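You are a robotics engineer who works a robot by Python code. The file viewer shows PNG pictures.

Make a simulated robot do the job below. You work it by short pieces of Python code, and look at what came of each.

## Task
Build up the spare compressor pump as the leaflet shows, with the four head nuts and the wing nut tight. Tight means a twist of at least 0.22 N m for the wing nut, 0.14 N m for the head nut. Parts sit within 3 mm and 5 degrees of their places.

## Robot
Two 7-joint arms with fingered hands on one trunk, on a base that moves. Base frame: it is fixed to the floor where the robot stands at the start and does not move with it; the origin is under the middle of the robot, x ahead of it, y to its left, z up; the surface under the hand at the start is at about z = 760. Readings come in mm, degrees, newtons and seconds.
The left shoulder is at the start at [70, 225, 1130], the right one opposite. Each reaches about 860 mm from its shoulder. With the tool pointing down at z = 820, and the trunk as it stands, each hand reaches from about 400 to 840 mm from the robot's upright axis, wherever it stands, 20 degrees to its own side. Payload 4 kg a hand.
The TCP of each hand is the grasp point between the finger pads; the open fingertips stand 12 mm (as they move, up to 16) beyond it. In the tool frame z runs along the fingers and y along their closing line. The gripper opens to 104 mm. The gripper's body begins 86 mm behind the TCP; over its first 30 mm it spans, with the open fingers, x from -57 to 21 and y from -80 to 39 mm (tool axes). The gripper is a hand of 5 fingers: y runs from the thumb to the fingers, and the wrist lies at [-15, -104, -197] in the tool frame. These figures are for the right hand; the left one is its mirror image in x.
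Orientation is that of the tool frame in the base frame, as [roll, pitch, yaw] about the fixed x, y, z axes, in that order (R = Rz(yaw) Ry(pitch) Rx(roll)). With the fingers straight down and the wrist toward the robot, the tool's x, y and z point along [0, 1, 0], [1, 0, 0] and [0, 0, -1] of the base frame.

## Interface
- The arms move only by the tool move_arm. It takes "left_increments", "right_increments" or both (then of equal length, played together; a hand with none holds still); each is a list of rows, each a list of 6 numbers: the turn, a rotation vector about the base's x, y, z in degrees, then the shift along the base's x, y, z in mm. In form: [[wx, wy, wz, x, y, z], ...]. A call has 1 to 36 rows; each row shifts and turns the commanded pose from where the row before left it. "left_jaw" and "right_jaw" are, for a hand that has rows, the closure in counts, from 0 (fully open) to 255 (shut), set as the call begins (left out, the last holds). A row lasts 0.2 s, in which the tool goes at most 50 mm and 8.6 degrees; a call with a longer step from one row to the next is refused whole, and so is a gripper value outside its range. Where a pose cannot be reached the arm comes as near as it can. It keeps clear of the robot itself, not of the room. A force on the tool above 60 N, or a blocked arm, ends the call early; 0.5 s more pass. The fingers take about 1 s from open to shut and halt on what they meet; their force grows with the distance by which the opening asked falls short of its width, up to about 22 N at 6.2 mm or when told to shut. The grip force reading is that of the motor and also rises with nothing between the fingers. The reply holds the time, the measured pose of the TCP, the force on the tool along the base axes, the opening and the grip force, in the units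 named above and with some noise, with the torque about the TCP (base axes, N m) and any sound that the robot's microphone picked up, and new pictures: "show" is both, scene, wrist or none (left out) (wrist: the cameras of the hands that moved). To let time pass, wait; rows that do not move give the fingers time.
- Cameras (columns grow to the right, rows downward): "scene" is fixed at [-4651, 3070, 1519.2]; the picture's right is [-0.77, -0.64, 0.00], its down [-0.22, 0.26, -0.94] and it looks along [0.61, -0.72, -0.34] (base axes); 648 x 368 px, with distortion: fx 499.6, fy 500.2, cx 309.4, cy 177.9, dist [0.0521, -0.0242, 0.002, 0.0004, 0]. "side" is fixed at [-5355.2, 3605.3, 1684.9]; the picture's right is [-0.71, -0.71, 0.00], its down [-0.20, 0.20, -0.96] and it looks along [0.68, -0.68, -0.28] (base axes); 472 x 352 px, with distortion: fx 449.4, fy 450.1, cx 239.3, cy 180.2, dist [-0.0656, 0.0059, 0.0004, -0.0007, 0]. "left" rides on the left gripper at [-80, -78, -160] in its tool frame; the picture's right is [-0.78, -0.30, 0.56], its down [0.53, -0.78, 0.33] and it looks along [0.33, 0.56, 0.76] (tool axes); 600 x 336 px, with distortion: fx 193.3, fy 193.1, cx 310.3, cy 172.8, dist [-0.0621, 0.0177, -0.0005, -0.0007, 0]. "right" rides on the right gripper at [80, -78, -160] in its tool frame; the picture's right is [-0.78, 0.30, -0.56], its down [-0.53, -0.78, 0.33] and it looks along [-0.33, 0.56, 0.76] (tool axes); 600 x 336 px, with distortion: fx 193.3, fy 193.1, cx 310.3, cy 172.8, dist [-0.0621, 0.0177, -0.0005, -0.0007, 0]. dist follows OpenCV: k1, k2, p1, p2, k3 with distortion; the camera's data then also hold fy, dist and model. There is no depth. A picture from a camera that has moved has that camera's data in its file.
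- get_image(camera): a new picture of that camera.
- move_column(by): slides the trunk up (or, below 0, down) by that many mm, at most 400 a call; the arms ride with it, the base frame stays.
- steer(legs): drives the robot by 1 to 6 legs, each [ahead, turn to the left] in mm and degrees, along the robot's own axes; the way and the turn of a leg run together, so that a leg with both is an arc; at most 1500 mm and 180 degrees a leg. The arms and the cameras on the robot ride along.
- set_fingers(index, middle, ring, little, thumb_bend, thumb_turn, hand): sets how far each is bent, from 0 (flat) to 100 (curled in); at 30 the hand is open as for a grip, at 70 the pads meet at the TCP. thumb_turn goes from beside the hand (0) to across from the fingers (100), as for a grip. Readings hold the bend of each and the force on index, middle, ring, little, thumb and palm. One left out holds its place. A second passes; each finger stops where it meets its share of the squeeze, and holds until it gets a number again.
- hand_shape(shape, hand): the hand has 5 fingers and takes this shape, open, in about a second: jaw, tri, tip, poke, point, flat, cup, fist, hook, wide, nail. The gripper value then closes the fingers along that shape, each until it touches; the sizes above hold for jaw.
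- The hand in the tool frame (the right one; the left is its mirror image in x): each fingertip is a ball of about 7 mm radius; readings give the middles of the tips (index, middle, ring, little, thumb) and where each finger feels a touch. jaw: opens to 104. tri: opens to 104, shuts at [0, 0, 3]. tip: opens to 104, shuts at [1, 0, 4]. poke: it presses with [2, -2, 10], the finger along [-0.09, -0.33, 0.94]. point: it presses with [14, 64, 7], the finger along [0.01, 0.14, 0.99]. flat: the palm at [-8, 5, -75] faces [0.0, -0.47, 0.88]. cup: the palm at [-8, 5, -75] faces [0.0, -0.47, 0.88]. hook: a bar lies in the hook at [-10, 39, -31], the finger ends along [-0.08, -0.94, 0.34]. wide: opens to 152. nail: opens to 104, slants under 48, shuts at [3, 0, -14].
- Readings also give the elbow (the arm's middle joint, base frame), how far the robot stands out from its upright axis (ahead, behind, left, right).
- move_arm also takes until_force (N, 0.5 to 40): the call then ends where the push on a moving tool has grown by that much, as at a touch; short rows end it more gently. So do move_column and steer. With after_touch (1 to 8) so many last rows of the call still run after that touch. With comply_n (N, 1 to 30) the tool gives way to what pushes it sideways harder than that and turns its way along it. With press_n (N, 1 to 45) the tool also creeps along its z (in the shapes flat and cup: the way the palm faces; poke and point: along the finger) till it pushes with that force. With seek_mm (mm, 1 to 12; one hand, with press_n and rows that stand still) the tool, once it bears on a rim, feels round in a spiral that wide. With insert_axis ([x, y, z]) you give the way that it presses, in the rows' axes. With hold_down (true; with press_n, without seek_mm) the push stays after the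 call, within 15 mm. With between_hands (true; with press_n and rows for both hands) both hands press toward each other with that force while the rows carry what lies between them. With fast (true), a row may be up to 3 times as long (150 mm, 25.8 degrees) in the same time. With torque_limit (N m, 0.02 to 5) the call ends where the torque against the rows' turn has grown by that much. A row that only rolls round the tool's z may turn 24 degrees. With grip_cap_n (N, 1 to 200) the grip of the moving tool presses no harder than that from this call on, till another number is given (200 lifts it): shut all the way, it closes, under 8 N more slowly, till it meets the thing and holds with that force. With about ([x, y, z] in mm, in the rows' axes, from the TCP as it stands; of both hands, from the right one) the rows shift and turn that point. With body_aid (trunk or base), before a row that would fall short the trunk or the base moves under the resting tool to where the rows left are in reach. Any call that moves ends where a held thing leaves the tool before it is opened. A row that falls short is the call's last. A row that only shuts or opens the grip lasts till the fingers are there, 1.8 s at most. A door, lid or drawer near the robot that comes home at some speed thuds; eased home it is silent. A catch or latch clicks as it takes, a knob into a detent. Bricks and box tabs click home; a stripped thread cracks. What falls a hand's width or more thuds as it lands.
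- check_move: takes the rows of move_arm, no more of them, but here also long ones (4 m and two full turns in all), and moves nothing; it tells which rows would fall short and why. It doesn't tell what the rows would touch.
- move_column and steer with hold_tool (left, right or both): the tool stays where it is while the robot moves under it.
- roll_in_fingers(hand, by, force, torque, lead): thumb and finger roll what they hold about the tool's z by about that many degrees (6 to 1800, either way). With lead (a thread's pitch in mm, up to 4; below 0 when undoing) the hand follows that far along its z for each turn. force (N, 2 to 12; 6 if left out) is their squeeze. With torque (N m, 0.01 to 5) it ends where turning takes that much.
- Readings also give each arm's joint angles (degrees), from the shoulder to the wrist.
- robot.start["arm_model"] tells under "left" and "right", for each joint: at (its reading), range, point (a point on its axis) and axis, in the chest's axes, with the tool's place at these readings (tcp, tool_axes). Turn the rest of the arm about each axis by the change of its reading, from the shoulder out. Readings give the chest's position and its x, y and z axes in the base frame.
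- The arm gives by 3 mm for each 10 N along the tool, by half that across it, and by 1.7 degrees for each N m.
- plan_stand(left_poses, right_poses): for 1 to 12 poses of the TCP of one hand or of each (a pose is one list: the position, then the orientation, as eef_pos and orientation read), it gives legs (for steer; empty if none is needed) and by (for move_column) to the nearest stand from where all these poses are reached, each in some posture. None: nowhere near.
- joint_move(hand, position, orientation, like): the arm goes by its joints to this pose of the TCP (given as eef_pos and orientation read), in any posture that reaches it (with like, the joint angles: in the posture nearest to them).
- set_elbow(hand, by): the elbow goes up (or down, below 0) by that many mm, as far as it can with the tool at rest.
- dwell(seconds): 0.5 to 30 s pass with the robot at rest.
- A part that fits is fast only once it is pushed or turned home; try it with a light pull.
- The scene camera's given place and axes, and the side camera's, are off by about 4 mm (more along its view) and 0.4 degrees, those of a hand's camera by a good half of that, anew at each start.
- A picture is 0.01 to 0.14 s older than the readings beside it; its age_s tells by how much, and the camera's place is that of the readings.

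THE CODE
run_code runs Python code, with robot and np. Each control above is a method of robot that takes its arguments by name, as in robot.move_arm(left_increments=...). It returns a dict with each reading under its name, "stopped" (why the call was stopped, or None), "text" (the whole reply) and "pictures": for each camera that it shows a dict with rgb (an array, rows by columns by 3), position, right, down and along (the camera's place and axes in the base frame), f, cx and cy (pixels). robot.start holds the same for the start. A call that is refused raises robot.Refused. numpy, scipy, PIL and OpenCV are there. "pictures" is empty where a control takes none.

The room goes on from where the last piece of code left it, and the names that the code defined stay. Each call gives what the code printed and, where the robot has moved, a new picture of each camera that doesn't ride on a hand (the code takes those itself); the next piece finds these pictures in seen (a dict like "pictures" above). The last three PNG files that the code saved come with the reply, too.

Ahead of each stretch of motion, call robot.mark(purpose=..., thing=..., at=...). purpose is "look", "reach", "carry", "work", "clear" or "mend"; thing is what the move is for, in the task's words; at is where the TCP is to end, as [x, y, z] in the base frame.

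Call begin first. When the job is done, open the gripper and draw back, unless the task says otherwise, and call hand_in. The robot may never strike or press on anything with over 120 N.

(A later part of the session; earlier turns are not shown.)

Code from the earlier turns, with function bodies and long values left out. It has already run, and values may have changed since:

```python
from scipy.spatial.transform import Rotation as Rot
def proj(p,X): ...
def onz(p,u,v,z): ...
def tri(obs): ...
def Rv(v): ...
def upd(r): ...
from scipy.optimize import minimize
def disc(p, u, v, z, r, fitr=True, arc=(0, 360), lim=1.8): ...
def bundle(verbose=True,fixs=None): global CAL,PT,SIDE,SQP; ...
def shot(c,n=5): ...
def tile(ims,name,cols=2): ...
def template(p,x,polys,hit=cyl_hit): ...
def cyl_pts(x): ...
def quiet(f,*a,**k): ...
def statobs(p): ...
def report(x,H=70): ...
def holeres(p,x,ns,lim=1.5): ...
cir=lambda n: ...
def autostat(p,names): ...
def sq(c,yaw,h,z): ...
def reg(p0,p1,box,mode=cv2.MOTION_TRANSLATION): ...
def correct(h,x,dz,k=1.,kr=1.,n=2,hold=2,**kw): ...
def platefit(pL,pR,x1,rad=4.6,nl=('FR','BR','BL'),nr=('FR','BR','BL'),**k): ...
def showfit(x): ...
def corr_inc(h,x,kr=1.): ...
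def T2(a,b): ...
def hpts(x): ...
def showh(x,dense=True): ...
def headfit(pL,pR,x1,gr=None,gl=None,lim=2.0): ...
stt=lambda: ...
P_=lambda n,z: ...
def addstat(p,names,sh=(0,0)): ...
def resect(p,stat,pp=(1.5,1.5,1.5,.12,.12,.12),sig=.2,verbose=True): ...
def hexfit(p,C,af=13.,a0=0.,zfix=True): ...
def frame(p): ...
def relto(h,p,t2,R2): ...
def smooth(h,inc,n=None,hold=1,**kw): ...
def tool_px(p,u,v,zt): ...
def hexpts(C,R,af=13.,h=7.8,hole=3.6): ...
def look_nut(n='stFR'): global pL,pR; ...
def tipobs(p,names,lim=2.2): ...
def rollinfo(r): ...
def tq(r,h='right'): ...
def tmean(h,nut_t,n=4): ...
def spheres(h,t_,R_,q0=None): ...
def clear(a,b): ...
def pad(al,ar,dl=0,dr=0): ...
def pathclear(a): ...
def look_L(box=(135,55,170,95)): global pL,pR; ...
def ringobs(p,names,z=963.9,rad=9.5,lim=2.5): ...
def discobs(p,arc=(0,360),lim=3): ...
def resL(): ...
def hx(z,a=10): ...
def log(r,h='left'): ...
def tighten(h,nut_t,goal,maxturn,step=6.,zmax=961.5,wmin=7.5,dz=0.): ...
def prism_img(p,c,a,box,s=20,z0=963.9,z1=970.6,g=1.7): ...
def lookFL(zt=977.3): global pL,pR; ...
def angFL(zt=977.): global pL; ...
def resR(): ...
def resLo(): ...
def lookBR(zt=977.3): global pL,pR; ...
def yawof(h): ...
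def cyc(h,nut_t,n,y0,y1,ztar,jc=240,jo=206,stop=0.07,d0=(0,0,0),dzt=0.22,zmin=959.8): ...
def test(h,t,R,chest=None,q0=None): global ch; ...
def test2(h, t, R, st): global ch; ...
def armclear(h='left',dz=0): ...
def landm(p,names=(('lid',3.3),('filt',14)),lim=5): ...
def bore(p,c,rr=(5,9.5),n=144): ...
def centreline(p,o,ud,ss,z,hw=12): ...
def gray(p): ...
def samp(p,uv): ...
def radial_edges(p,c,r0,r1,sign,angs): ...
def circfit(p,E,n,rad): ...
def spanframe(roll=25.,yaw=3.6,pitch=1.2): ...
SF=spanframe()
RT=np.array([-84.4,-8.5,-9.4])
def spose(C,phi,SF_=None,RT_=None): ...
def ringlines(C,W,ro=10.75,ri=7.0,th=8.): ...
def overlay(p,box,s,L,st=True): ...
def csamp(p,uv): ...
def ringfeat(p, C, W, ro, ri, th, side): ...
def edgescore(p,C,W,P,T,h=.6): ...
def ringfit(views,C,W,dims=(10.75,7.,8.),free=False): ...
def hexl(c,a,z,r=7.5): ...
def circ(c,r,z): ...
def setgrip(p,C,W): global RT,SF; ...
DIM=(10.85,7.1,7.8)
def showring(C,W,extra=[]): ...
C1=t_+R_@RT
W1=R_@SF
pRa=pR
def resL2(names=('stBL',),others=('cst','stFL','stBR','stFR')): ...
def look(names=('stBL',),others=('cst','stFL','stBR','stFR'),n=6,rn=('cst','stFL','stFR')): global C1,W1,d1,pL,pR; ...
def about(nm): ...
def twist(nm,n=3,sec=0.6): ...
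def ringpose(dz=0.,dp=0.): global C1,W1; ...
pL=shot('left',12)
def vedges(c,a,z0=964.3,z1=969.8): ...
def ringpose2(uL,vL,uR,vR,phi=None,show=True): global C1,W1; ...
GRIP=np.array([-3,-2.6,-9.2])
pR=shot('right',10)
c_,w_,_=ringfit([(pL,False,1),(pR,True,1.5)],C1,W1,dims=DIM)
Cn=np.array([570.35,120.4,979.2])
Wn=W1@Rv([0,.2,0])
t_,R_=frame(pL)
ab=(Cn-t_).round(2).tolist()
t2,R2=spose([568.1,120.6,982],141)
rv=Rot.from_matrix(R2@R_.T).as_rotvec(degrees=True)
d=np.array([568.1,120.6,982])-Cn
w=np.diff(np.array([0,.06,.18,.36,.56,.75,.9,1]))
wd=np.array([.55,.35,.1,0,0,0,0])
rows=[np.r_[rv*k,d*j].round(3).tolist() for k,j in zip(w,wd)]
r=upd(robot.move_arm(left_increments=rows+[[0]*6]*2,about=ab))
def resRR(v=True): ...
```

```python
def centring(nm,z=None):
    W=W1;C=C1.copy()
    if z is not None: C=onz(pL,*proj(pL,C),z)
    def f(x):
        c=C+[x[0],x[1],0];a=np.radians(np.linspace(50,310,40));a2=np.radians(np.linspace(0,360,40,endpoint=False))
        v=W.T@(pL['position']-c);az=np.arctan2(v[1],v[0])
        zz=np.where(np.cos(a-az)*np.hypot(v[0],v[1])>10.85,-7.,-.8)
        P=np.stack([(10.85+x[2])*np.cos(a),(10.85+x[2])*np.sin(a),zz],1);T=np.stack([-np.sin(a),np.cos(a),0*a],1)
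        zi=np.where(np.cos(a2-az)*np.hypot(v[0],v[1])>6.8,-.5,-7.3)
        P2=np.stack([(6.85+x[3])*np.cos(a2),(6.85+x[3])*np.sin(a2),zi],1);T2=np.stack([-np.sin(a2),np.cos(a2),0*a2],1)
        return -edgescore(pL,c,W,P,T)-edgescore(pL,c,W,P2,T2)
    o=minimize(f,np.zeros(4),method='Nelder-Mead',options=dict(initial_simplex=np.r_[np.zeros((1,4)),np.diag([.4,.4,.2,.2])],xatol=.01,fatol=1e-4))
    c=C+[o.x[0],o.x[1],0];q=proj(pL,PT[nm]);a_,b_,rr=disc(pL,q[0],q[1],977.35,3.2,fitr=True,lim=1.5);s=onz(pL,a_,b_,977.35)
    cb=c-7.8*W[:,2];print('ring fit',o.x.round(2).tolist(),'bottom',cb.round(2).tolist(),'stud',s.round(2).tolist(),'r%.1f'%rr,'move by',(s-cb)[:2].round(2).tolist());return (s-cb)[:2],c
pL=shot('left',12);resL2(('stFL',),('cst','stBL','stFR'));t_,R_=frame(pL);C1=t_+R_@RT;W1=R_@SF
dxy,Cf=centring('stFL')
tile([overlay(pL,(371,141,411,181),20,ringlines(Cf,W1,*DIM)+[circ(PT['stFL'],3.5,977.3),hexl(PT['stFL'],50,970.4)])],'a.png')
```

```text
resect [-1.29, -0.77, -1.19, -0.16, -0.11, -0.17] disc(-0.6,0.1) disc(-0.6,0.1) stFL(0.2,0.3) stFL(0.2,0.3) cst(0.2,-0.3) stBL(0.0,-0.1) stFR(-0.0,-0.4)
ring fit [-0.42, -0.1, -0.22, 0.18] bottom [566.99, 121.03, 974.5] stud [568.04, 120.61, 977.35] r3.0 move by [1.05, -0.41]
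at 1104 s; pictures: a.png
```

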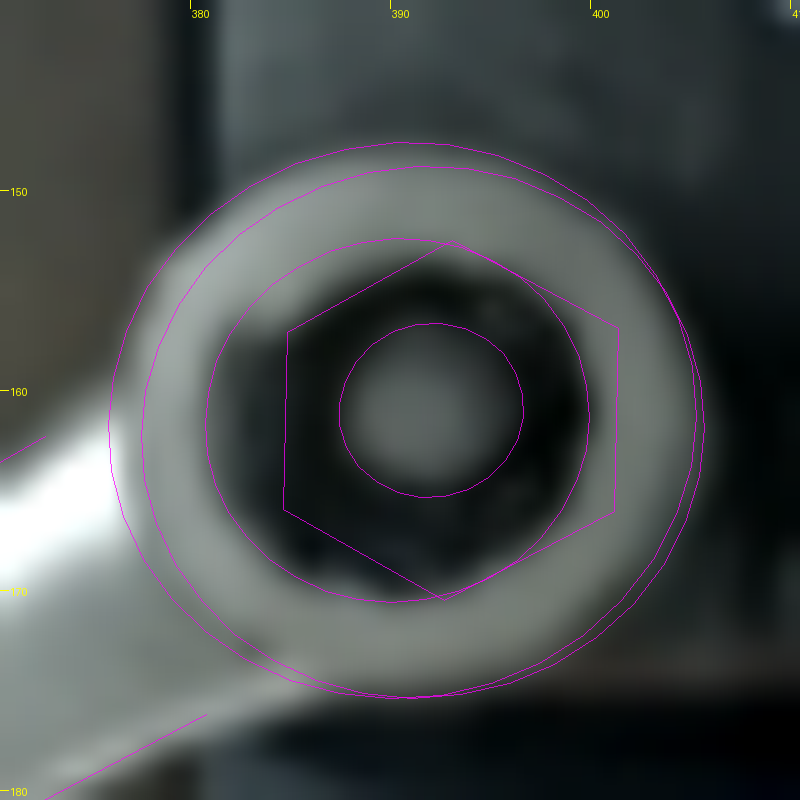

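```python
robot.mark(purpose="work",thing="ring spanner onto front-left head nut",at=[501,174,963])
d=np.r_[0,0,0,1.05,-.41,-3.3]
r=upd(robot.move_arm(left_increments=[(d*.5).tolist()]*2+[[0]*6]*2));log(r)
look(('stFL',),('cst','stBL','stFR'),rn=('cst','stFR'),n=10);resRR(False);dxy,Cf=centring('stFL');showring(Cf,W1,[circ(PT['stFL'],3.5,977.3)])
```

```text
t1105.2 [500.8, 172.3, 966.8] yaw53.7 F [0.31, -0.4, -0.25] T [-0.02, 0.02, 0.05] w 5.5 g 10.0 ff 9.4 9.5 tips [-3.3, 8.6, -14.0] [-2.9, -13.1, -15.3] touch [-3.7, 4.6, -12.5] [-2.5, -7.9, -6.8] 
resect [-0.93, -0.9, -0.6, -0.3, -0.13, -0.19] disc(-0.4,0.0) disc(-0.4,0.0) stFL(0.1,0.3) stFL(0.1,0.3) cst(0.3,-0.5) stBL(0.0,0.6) stFR(-0.0,-0.5)
pred [568.51, 120.33, 978.5] n [0.005, -0.004, 1.0] phi 140.7
ring fit [-0.13, 0.58, -0.4, 0.66] bottom [568.34, 120.94, 970.7] stud [568.15, 120.57, 977.35] r3.1 move by [-0.19, -0.37]
at 1105 s; pictures: scene, side, a.png
```

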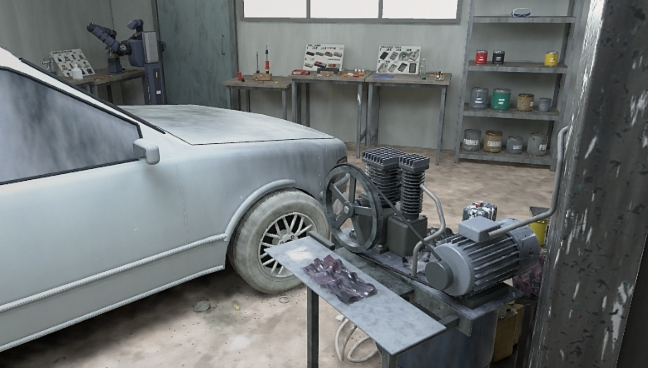

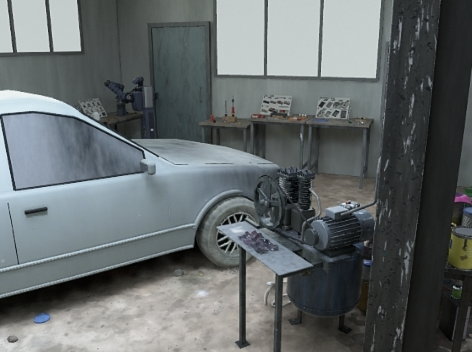

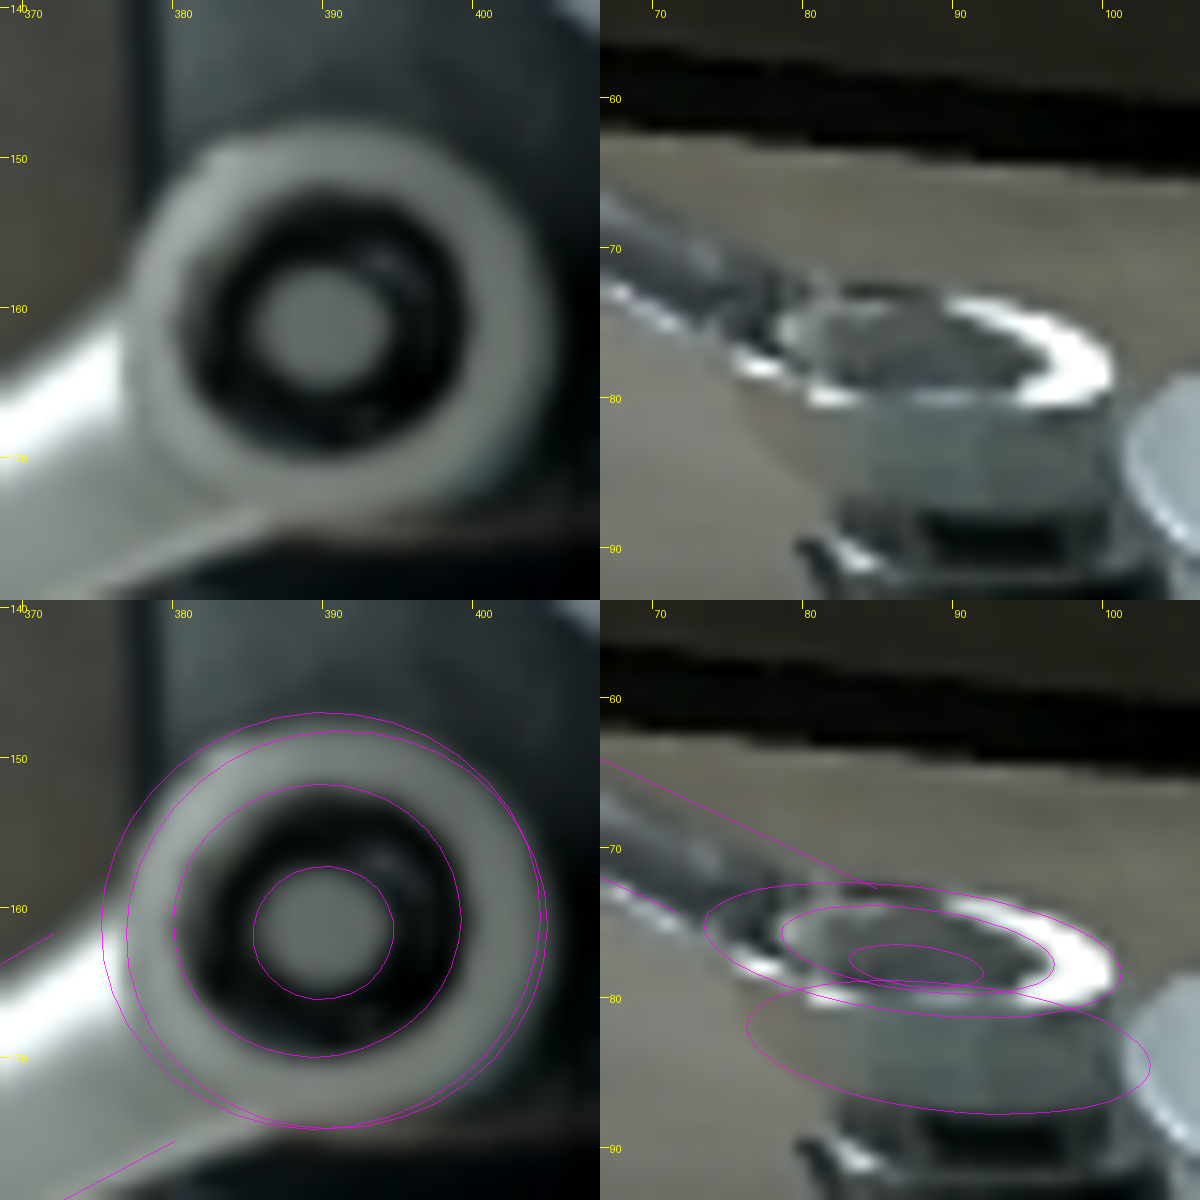

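```python
ab=about('stFL')
rows=[[0,0,0,-.2,-.1,-.7],[0,0,-.7,0,0,-.7],[0,0,-.7,0,0,-.6],[0,0,0,0,0,-.5],[0,0,0,0,0,-.5]]+[[0]*6]*2
r=upd(robot.move_arm(left_increments=rows,about=ab));log(r)
look(('stFL',),('cst','stBL','stFR'),rn=('cst','stFR'),n=10);resRR(False);dxy,Cf=centring('stFL');showring(Cf,W1,[circ(PT['stFL'],3.5,977.3)])
```

```text
t1106.7 [501.2, 174.1, 964.7] yaw52.3 F [-0.08, 0.16, -0.55] T [-0.02, 0.02, 0.04] w 5.5 g 9.7 ff 9.9 9.7 tips [-3.3, 8.6, -14.0] [-2.9, -13.1, -15.3] touch [-4.3, 4.5, -11.8] [-2.2, -8.1, -7.8] 
resect [-0.72, -0.42, -0.66, -0.27, -0.05, -0.26] disc(-0.4,-0.0) disc(-0.4,-0.0) stFL(0.1,0.2) stFL(0.1,0.2) cst(0.2,-0.1) stBL(0.0,0.5) stFR(0.1,-0.8)
pred [568.72, 120.03, 975.86] n [0.005, -0.004, 1.0] phi 139.4
ring fit [0.05, 1.57, -0.25, 0.88] bottom [568.73, 121.63, 968.06] stud [568.1, 120.53, 977.35] r3.1 move by [-0.62, -1.09]
at 1107 s; pictures: scene, side, a.png
```

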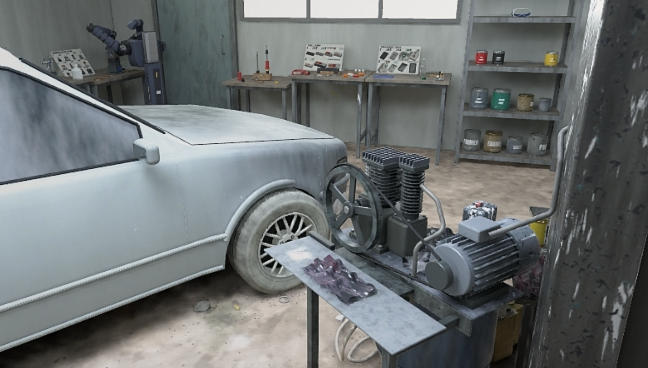

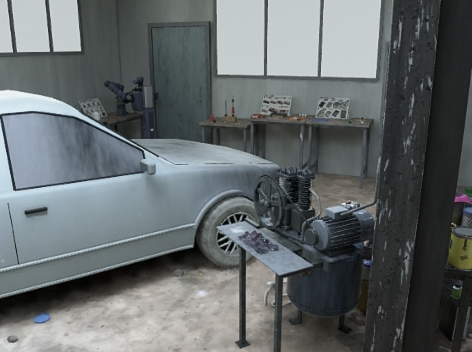

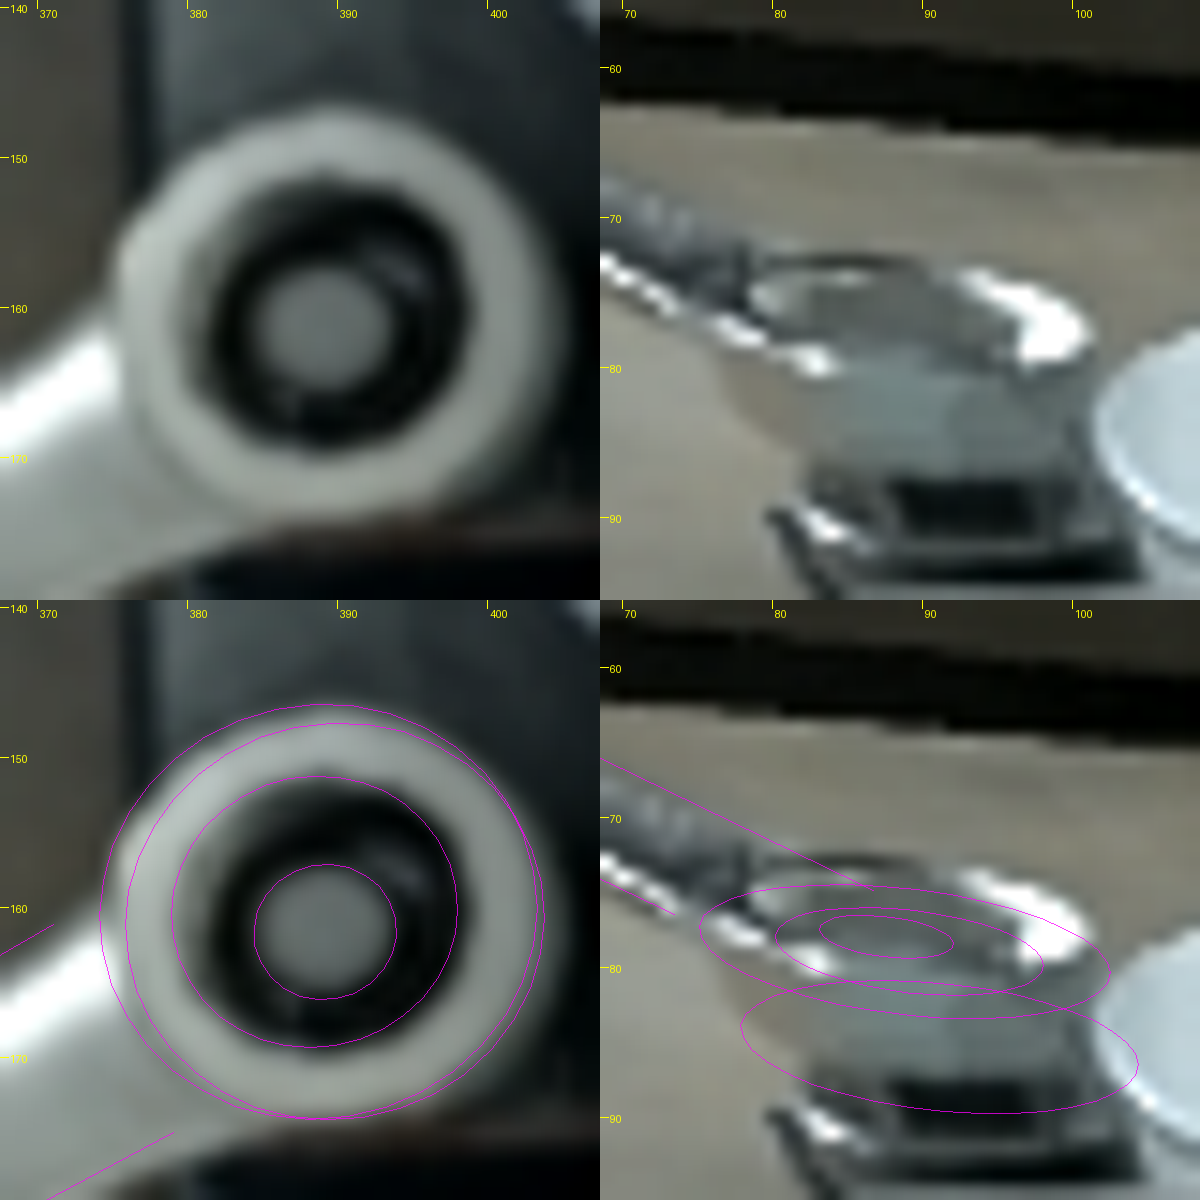

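```python
ringpose2(389.3,160.4,87.9,76.3)
c_,w_,_=ringfit([(pL,False,1),(pR,True,1.5)],C1,W1,dims=DIM);print(c_.round(2),w_[:,2].round(3).tolist())
tile([overlay(pL,(290,135,410,225),8,ringlines(C1,W1,*DIM)),overlay(pR,(0,30,120,120),8,ringlines(C1,W1,*DIM))],'b.png',cols=1)
```

```text
tri [568.8 120.3 979.5] [[-0.0, 0.1], [0.1, 0.0]] len 81.8
from grip: n [-0.02, 0.016, 1.0] phi 140.1
-19.428 [-0.4, 0.68, -0.36, 2.75, -0.29]
-19.428 [-0.4, 0.68, -0.36, 2.74, -0.3]
-19.401 [-0.38, 0.73, -0.22, 4.51, 0.23]
[568.4 121.  979.1] [0.015, 0.05, 0.999]
at 1107 s; pictures: a.png, b.png
```

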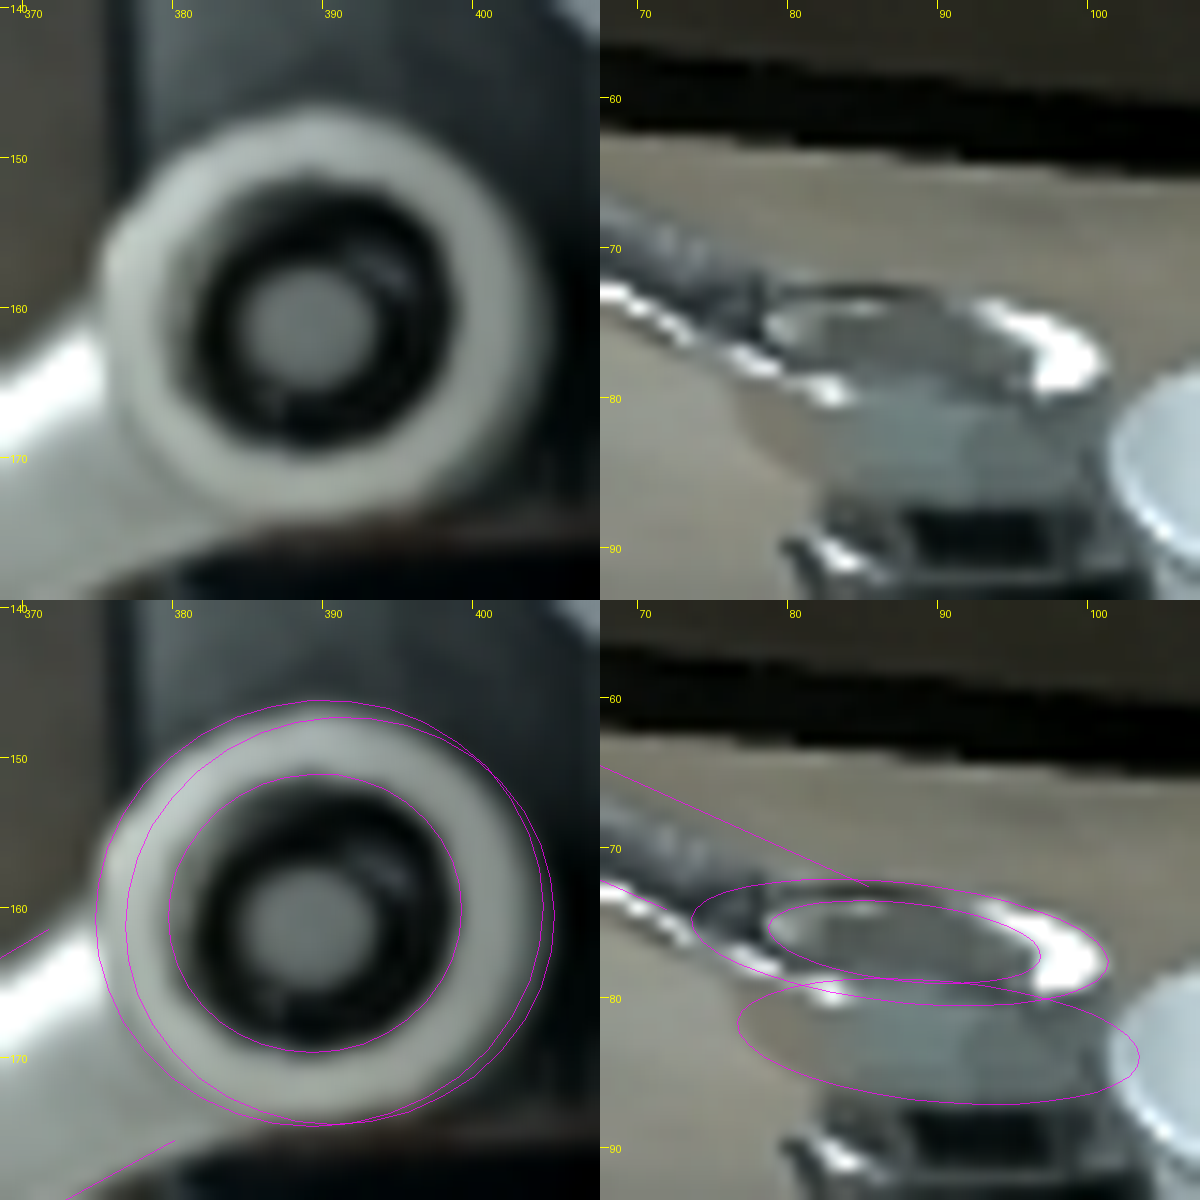

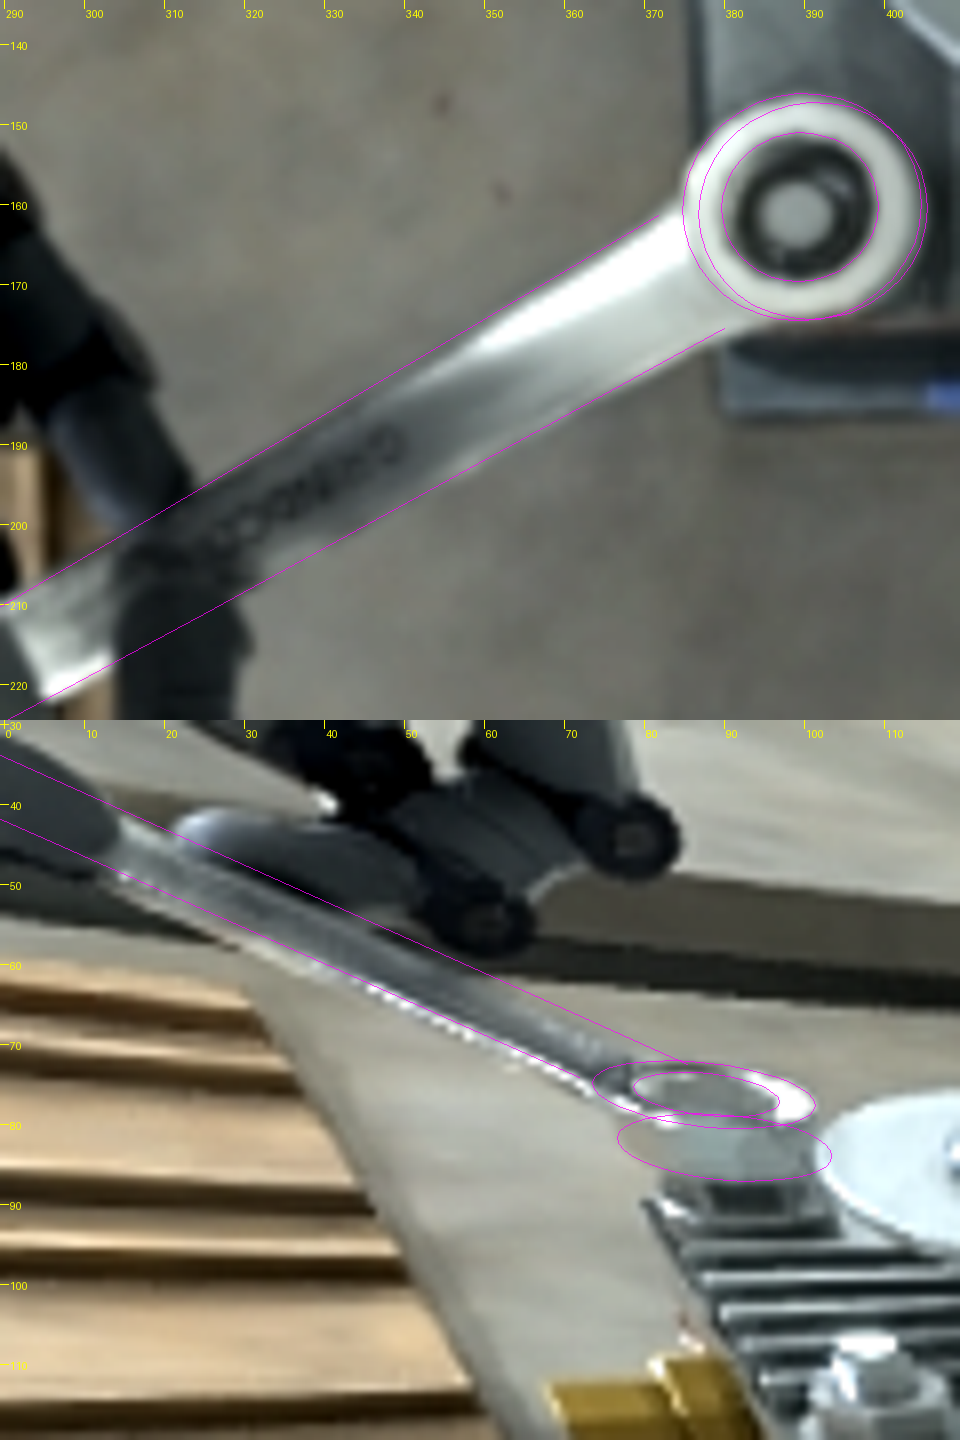

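```python
Cn=np.array([568.7,120.5,979.1]);Wn=W1@Rv([1.,0,0]);setgrip(pL,Cn,Wn)
t_,R_=frame(pL);Cb=Cn-7.8*Wn[:,2];ab=(Cb-t_).round(2).tolist();uh=np.array([np.cos(np.radians(140)),np.sin(np.radians(140)),0]);ax=np.cross(uh,[0,0,1])
tg=np.r_[568.1,120.55,Cb[2]]-1.2*uh;d=tg-Cb;print(d)
rv=ax*14.5+uh*(-1.)
rows=[np.r_[rv*.1,d],np.r_[rv*.25,0,0,0],np.r_[rv*.3,0,0,0],np.r_[rv*.25,0,0,-.2],np.r_[rv*.1,0,0,-.4]]
rows=[x.round(3).tolist() for x in rows]+[[0]*6]*2
print(robot.check_move(left_increments=rows,about=ab)['text'][:60])
r=upd(robot.move_arm(left_increments=rows,about=ab));log(r)
look(('stFL',),('cst','stBL','stFR'),rn=('cst','stFR'),n=10);resRR(False);dxy,Cf=centring('stFL');showring(Cf,W1,[circ(PT['stFL'],3.5,977.3)])
```

```text
RT [-83.8, -10.1, -19.8] n [0.109, -0.316, -0.942] u [0.993, 0.078, 0.089]
[ 0.3 -0.5  0. ]
every row is in reach
left fingertips at the last pose, as n
t1108.2 [502.5, 173.6, 984.4] yaw52.6 F [0.34, 0.07, -0.57] T [0.0, -0.01, 0.0] w 4.0 g 9.7 ff 9.2 9.1 tips [-4.6, 8.4, -12.7] [-2.9, -13.1, -15.3] touch [-3.7, 3.5, -12.5] [-2.5, -8.2, -6.7] 
resect [-0.99, -0.91, 0.85, -0.28, -0.01, -0.05] disc(-0.5,-0.2) disc(-0.5,-0.2) stFL(0.5,0.3) stFL(0.5,0.3) cst(0.1,-0.7) stBL(0.1,0.3) stFR(-0.1,0.2)
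pred [570.06, 118.96, 977.51] n [0.17, -0.142, 0.975] phi 139.9
ring fit [-0.52, -0.67, 0.01, 0.04] bottom [568.21, 119.4, 969.91] stud [568.18, 120.91, 977.35] r3.4 move by [-0.03, 1.5]
at 1108 s; pictures: scene, side, a.png
```

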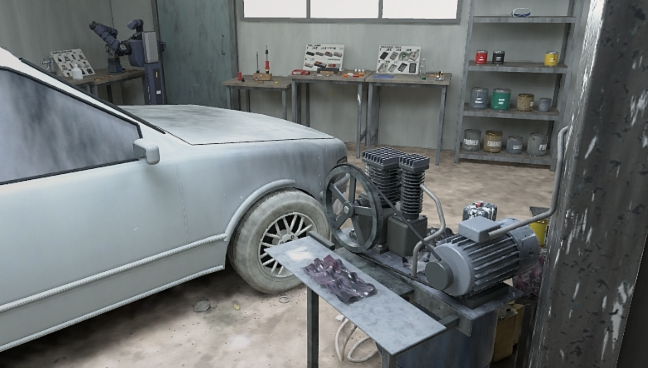

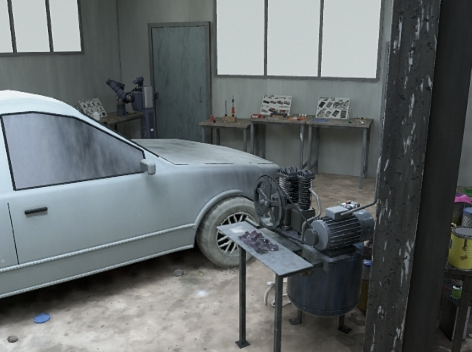

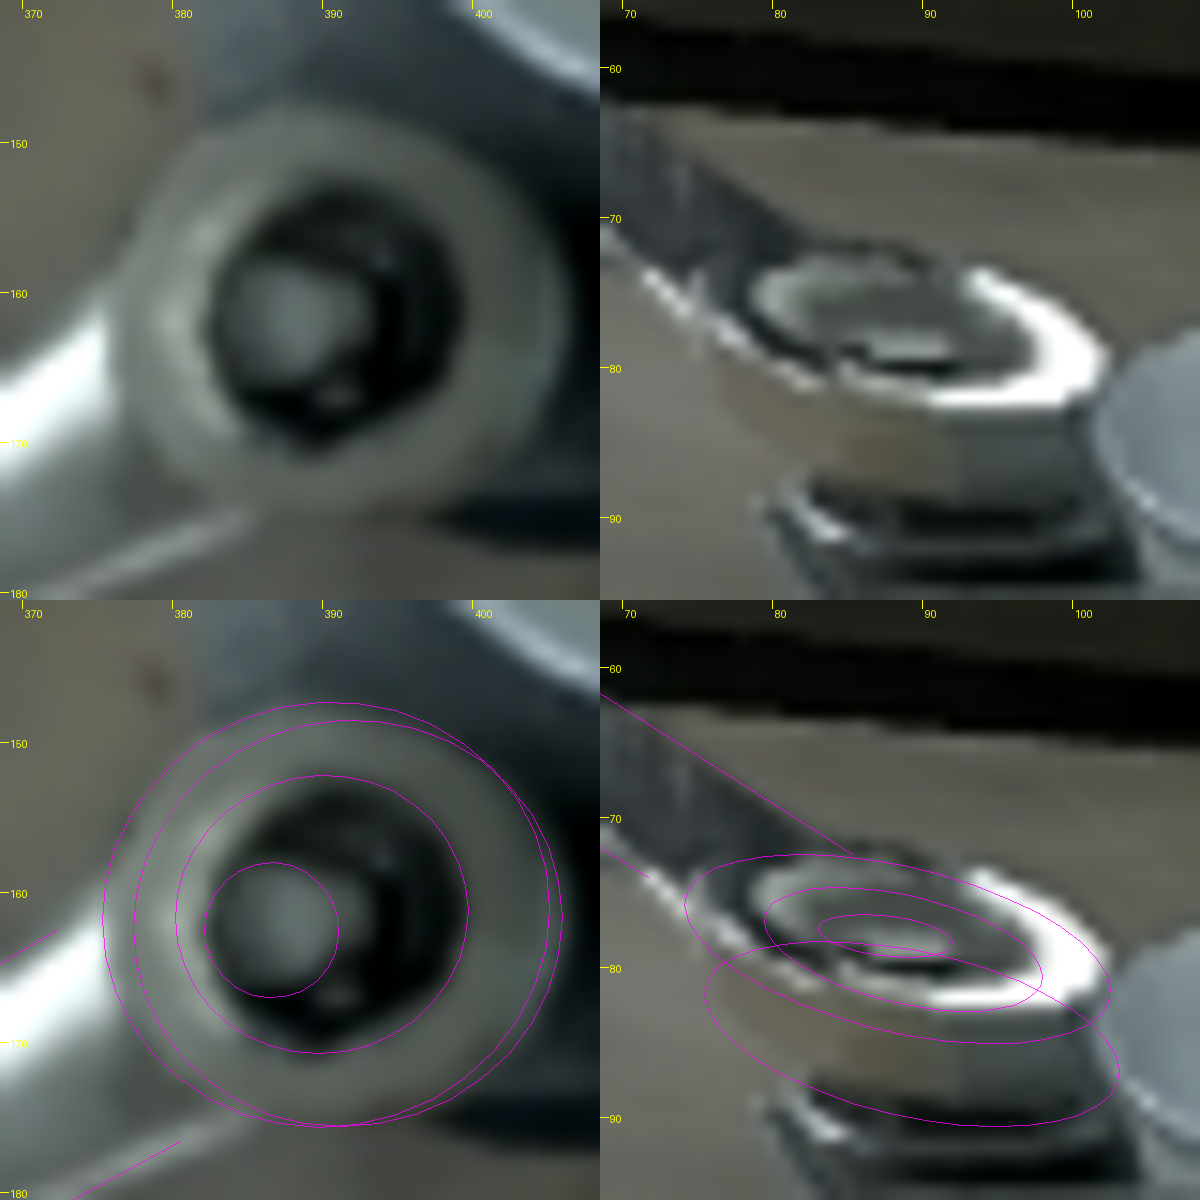

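```python
tn=np.array([0.643,0.766,0])
rows=[np.r_[0,0,0,tn*.7+[0,0,-.3]],np.r_[0,0,0,uh*.7+[0,0,-.2]],np.r_[0,0,0,uh*.7],np.r_[0,0,0,uh*.7]]
r=upd(robot.move_arm(left_increments=[x.round(3).tolist() for x in rows]+[[0]*6]*4));log(r)
F=np.array(r['left_mean force']);print('radial',F@uh,'tang',F@tn)
look(('stFL',),('cst','stBL','stFR'),rn=('cst','stFR'),n=10);resRR(False);dxy,Cf=centring('stFL',z=978.3);print(dxy@uh[:2],dxy@tn[:2]);showring(Cf,W1,[circ(PT['stFL'],3.5,977.3)])
```

```text
t1109.9 [501.7, 175.4, 984.4] yaw52.6 F [0.2, -0.01, -0.84] T [-0.01, -0.01, -0.01] w 4.0 g 10.4 ff 9.3 9.1 tips [-4.6, 8.4, -12.7] [-3.9, -12.8, -14.7] touch [-4.6, 4.0, -11.4] [-2.7, -8.3, -7.4] 
radial -0.159636764720661 tang 0.12094000000000002
resect [-0.6, -0.16, -0.55, -0.12, -0.03, 0.1] disc(-0.1,-0.0) disc(-0.1,-0.0) stFL(0.1,0.8) stFL(0.1,0.8) cst(0.0,-0.3) stBL(0.6,-0.2) stFR(-0.2,0.0)
pred [569.62, 121.14, 977.72] n [0.168, -0.143, 0.975] phi 139.8
ring fit [-0.68, -0.68, 0.11, 0.16] bottom [567.72, 121.39, 970.69] stud [568.49, 120.71, 977.35] r3.0 move by [0.77, -0.68]
-1.0283184320896672 -0.02514190799490994
at 1110 s; pictures: scene, side, a.png
```

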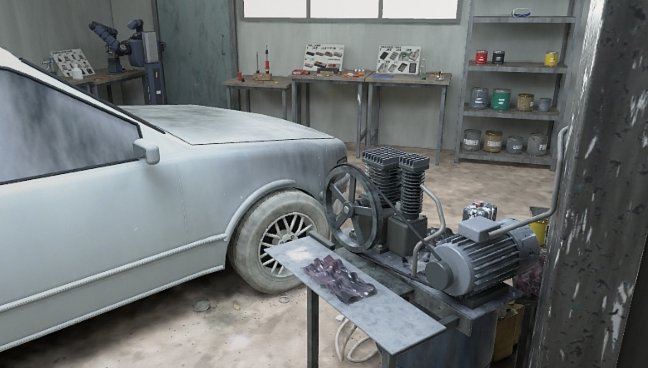

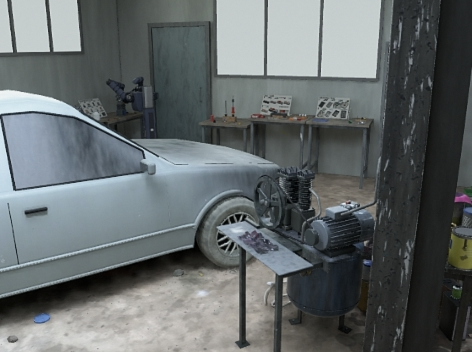

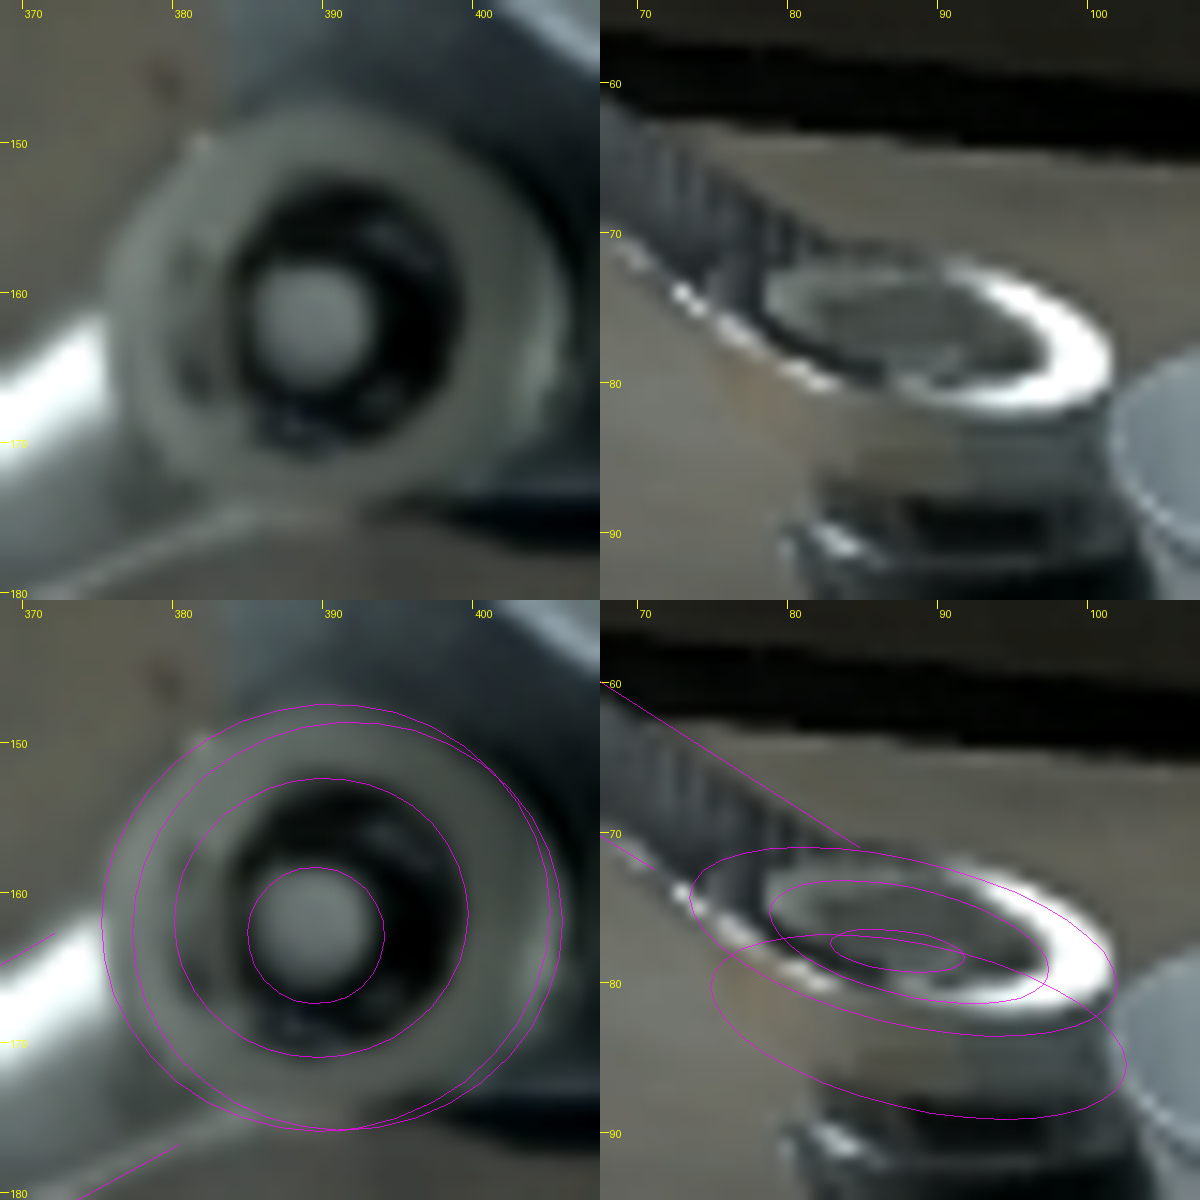

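```python
p_=pRa
resect(p_,discobs(p_)*2+tipobs(p_,['cst','stFL','stFR','stBR'],lim=3)+landm(p_))
ims=[]
for nm,a in (('stFL',51),('stFR',1),('stBR',35)):
    u_,v_=proj(p_,np.r_[PT[nm][:2],969]);box=(int(u_)-17,int(v_)-14,int(u_)+17,int(v_)+12)
    ims+=[overlay(p_,box,17,[]),overlay(p_,box,17,[hexl(PT[nm],a,970.6),hexl(PT[nm],a,963.9),circ(PT[nm],3.5,977.3),circ(PT[nm],9.5,963.9)])]
tile(ims,'a.png')
```

```text
resect [0.83, -0.07, 0.24, -0.05, -0.07, 0.1] disc(0.5,0.4) disc(0.5,0.4) cst(0.3,-0.2) stFL(-0.4,-0.3) stFR(-0.2,-0.3) stBR(-0.7,1.5) lid(0.0,0.0) filt(0.0,-0.4)
at 1110 s; pictures: a.png
```

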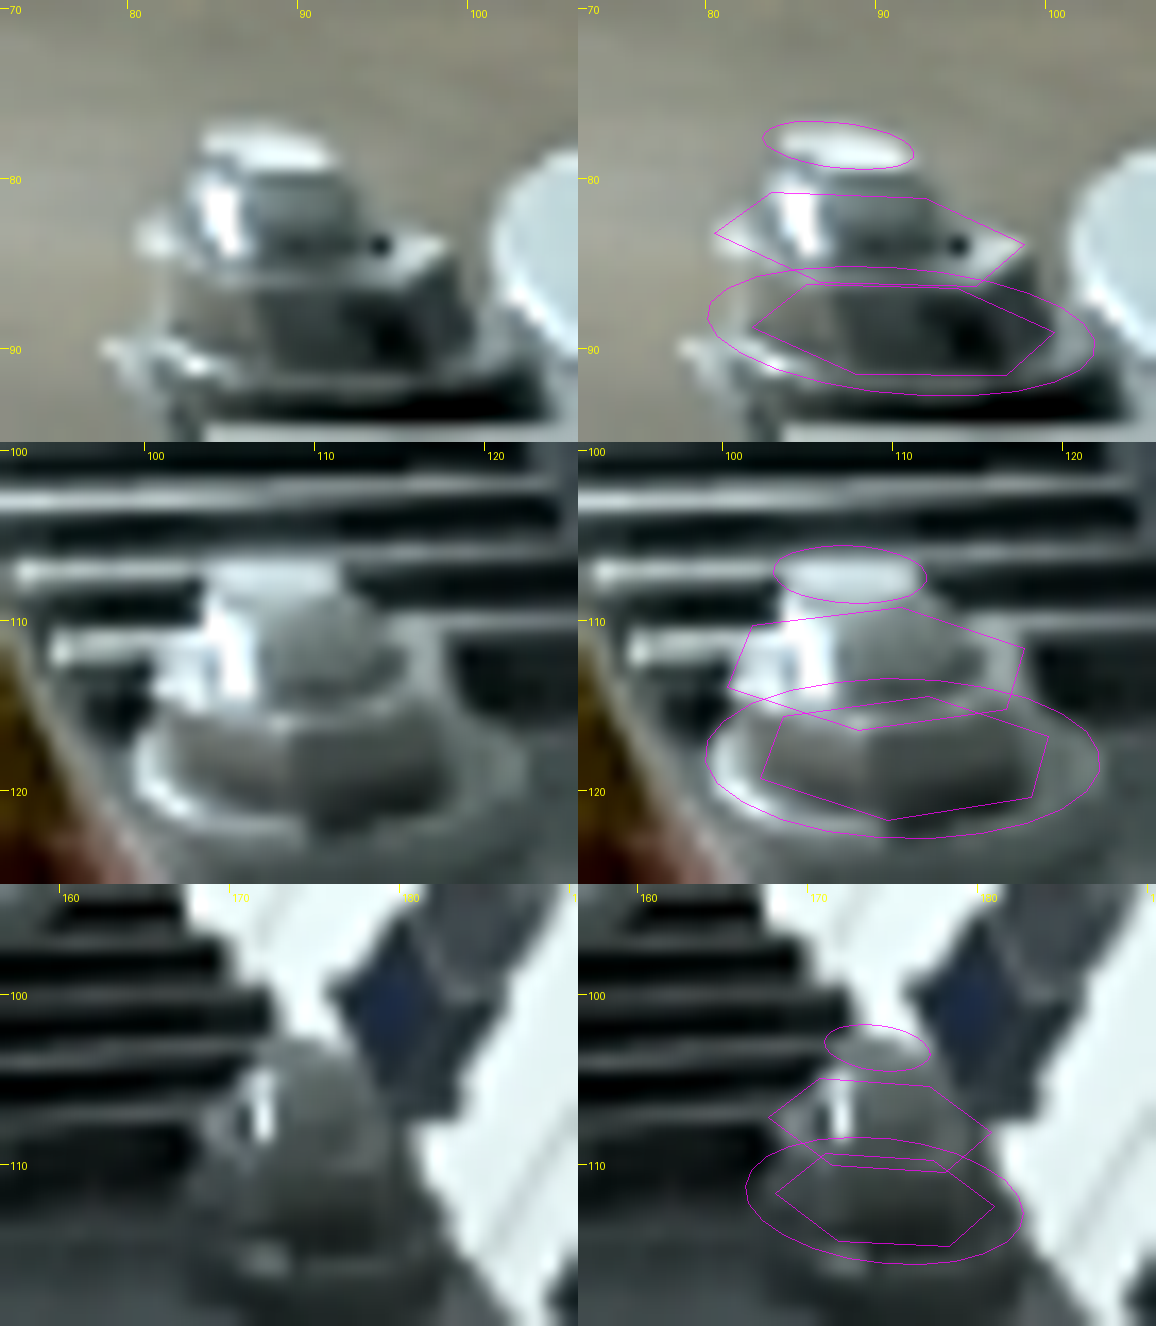

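```python
pR=shot('right',10);resRR()
ringpose2(389.9,161.6,88.0,76.3)
c_,w_,_=ringfit([(pL,False,1),(pR,True,1.5)],C1,W1,dims=(10.85,7.1,8.2));print(c_.round(2),w_[:,2].round(3).tolist(),W1[:,2].round(3).tolist())
```

```text
resect [0.39, -0.44, 0.59, -0.07, -0.01, 0.09] disc(0.5,0.4) disc(0.5,0.4) cst(0.1,-0.3) stFR(-0.7,-0.2) stBL(-0.4,-0.0) lid(-0.0,0.1) filt(-0.1,-0.3)
tri [569.3 119.7 979.8] [[-0.0, 0.1], [0.1, 0.0]] len 82.1
from grip: n [0.152, -0.128, 0.98] phi 138.8
-18.646 [0.09, -0.38, 0.77, 4.91, -2.11]
-18.646 [0.09, -0.39, 0.77, 4.92, -2.12]
-18.402 [-0.12, -0.38, 0.52, 2.84, -0.1]
[569.5 119.3 980.6] [0.235, -0.087, 0.968] [0.152, -0.128, 0.98]
at 1110 s; pictures: a.png
```

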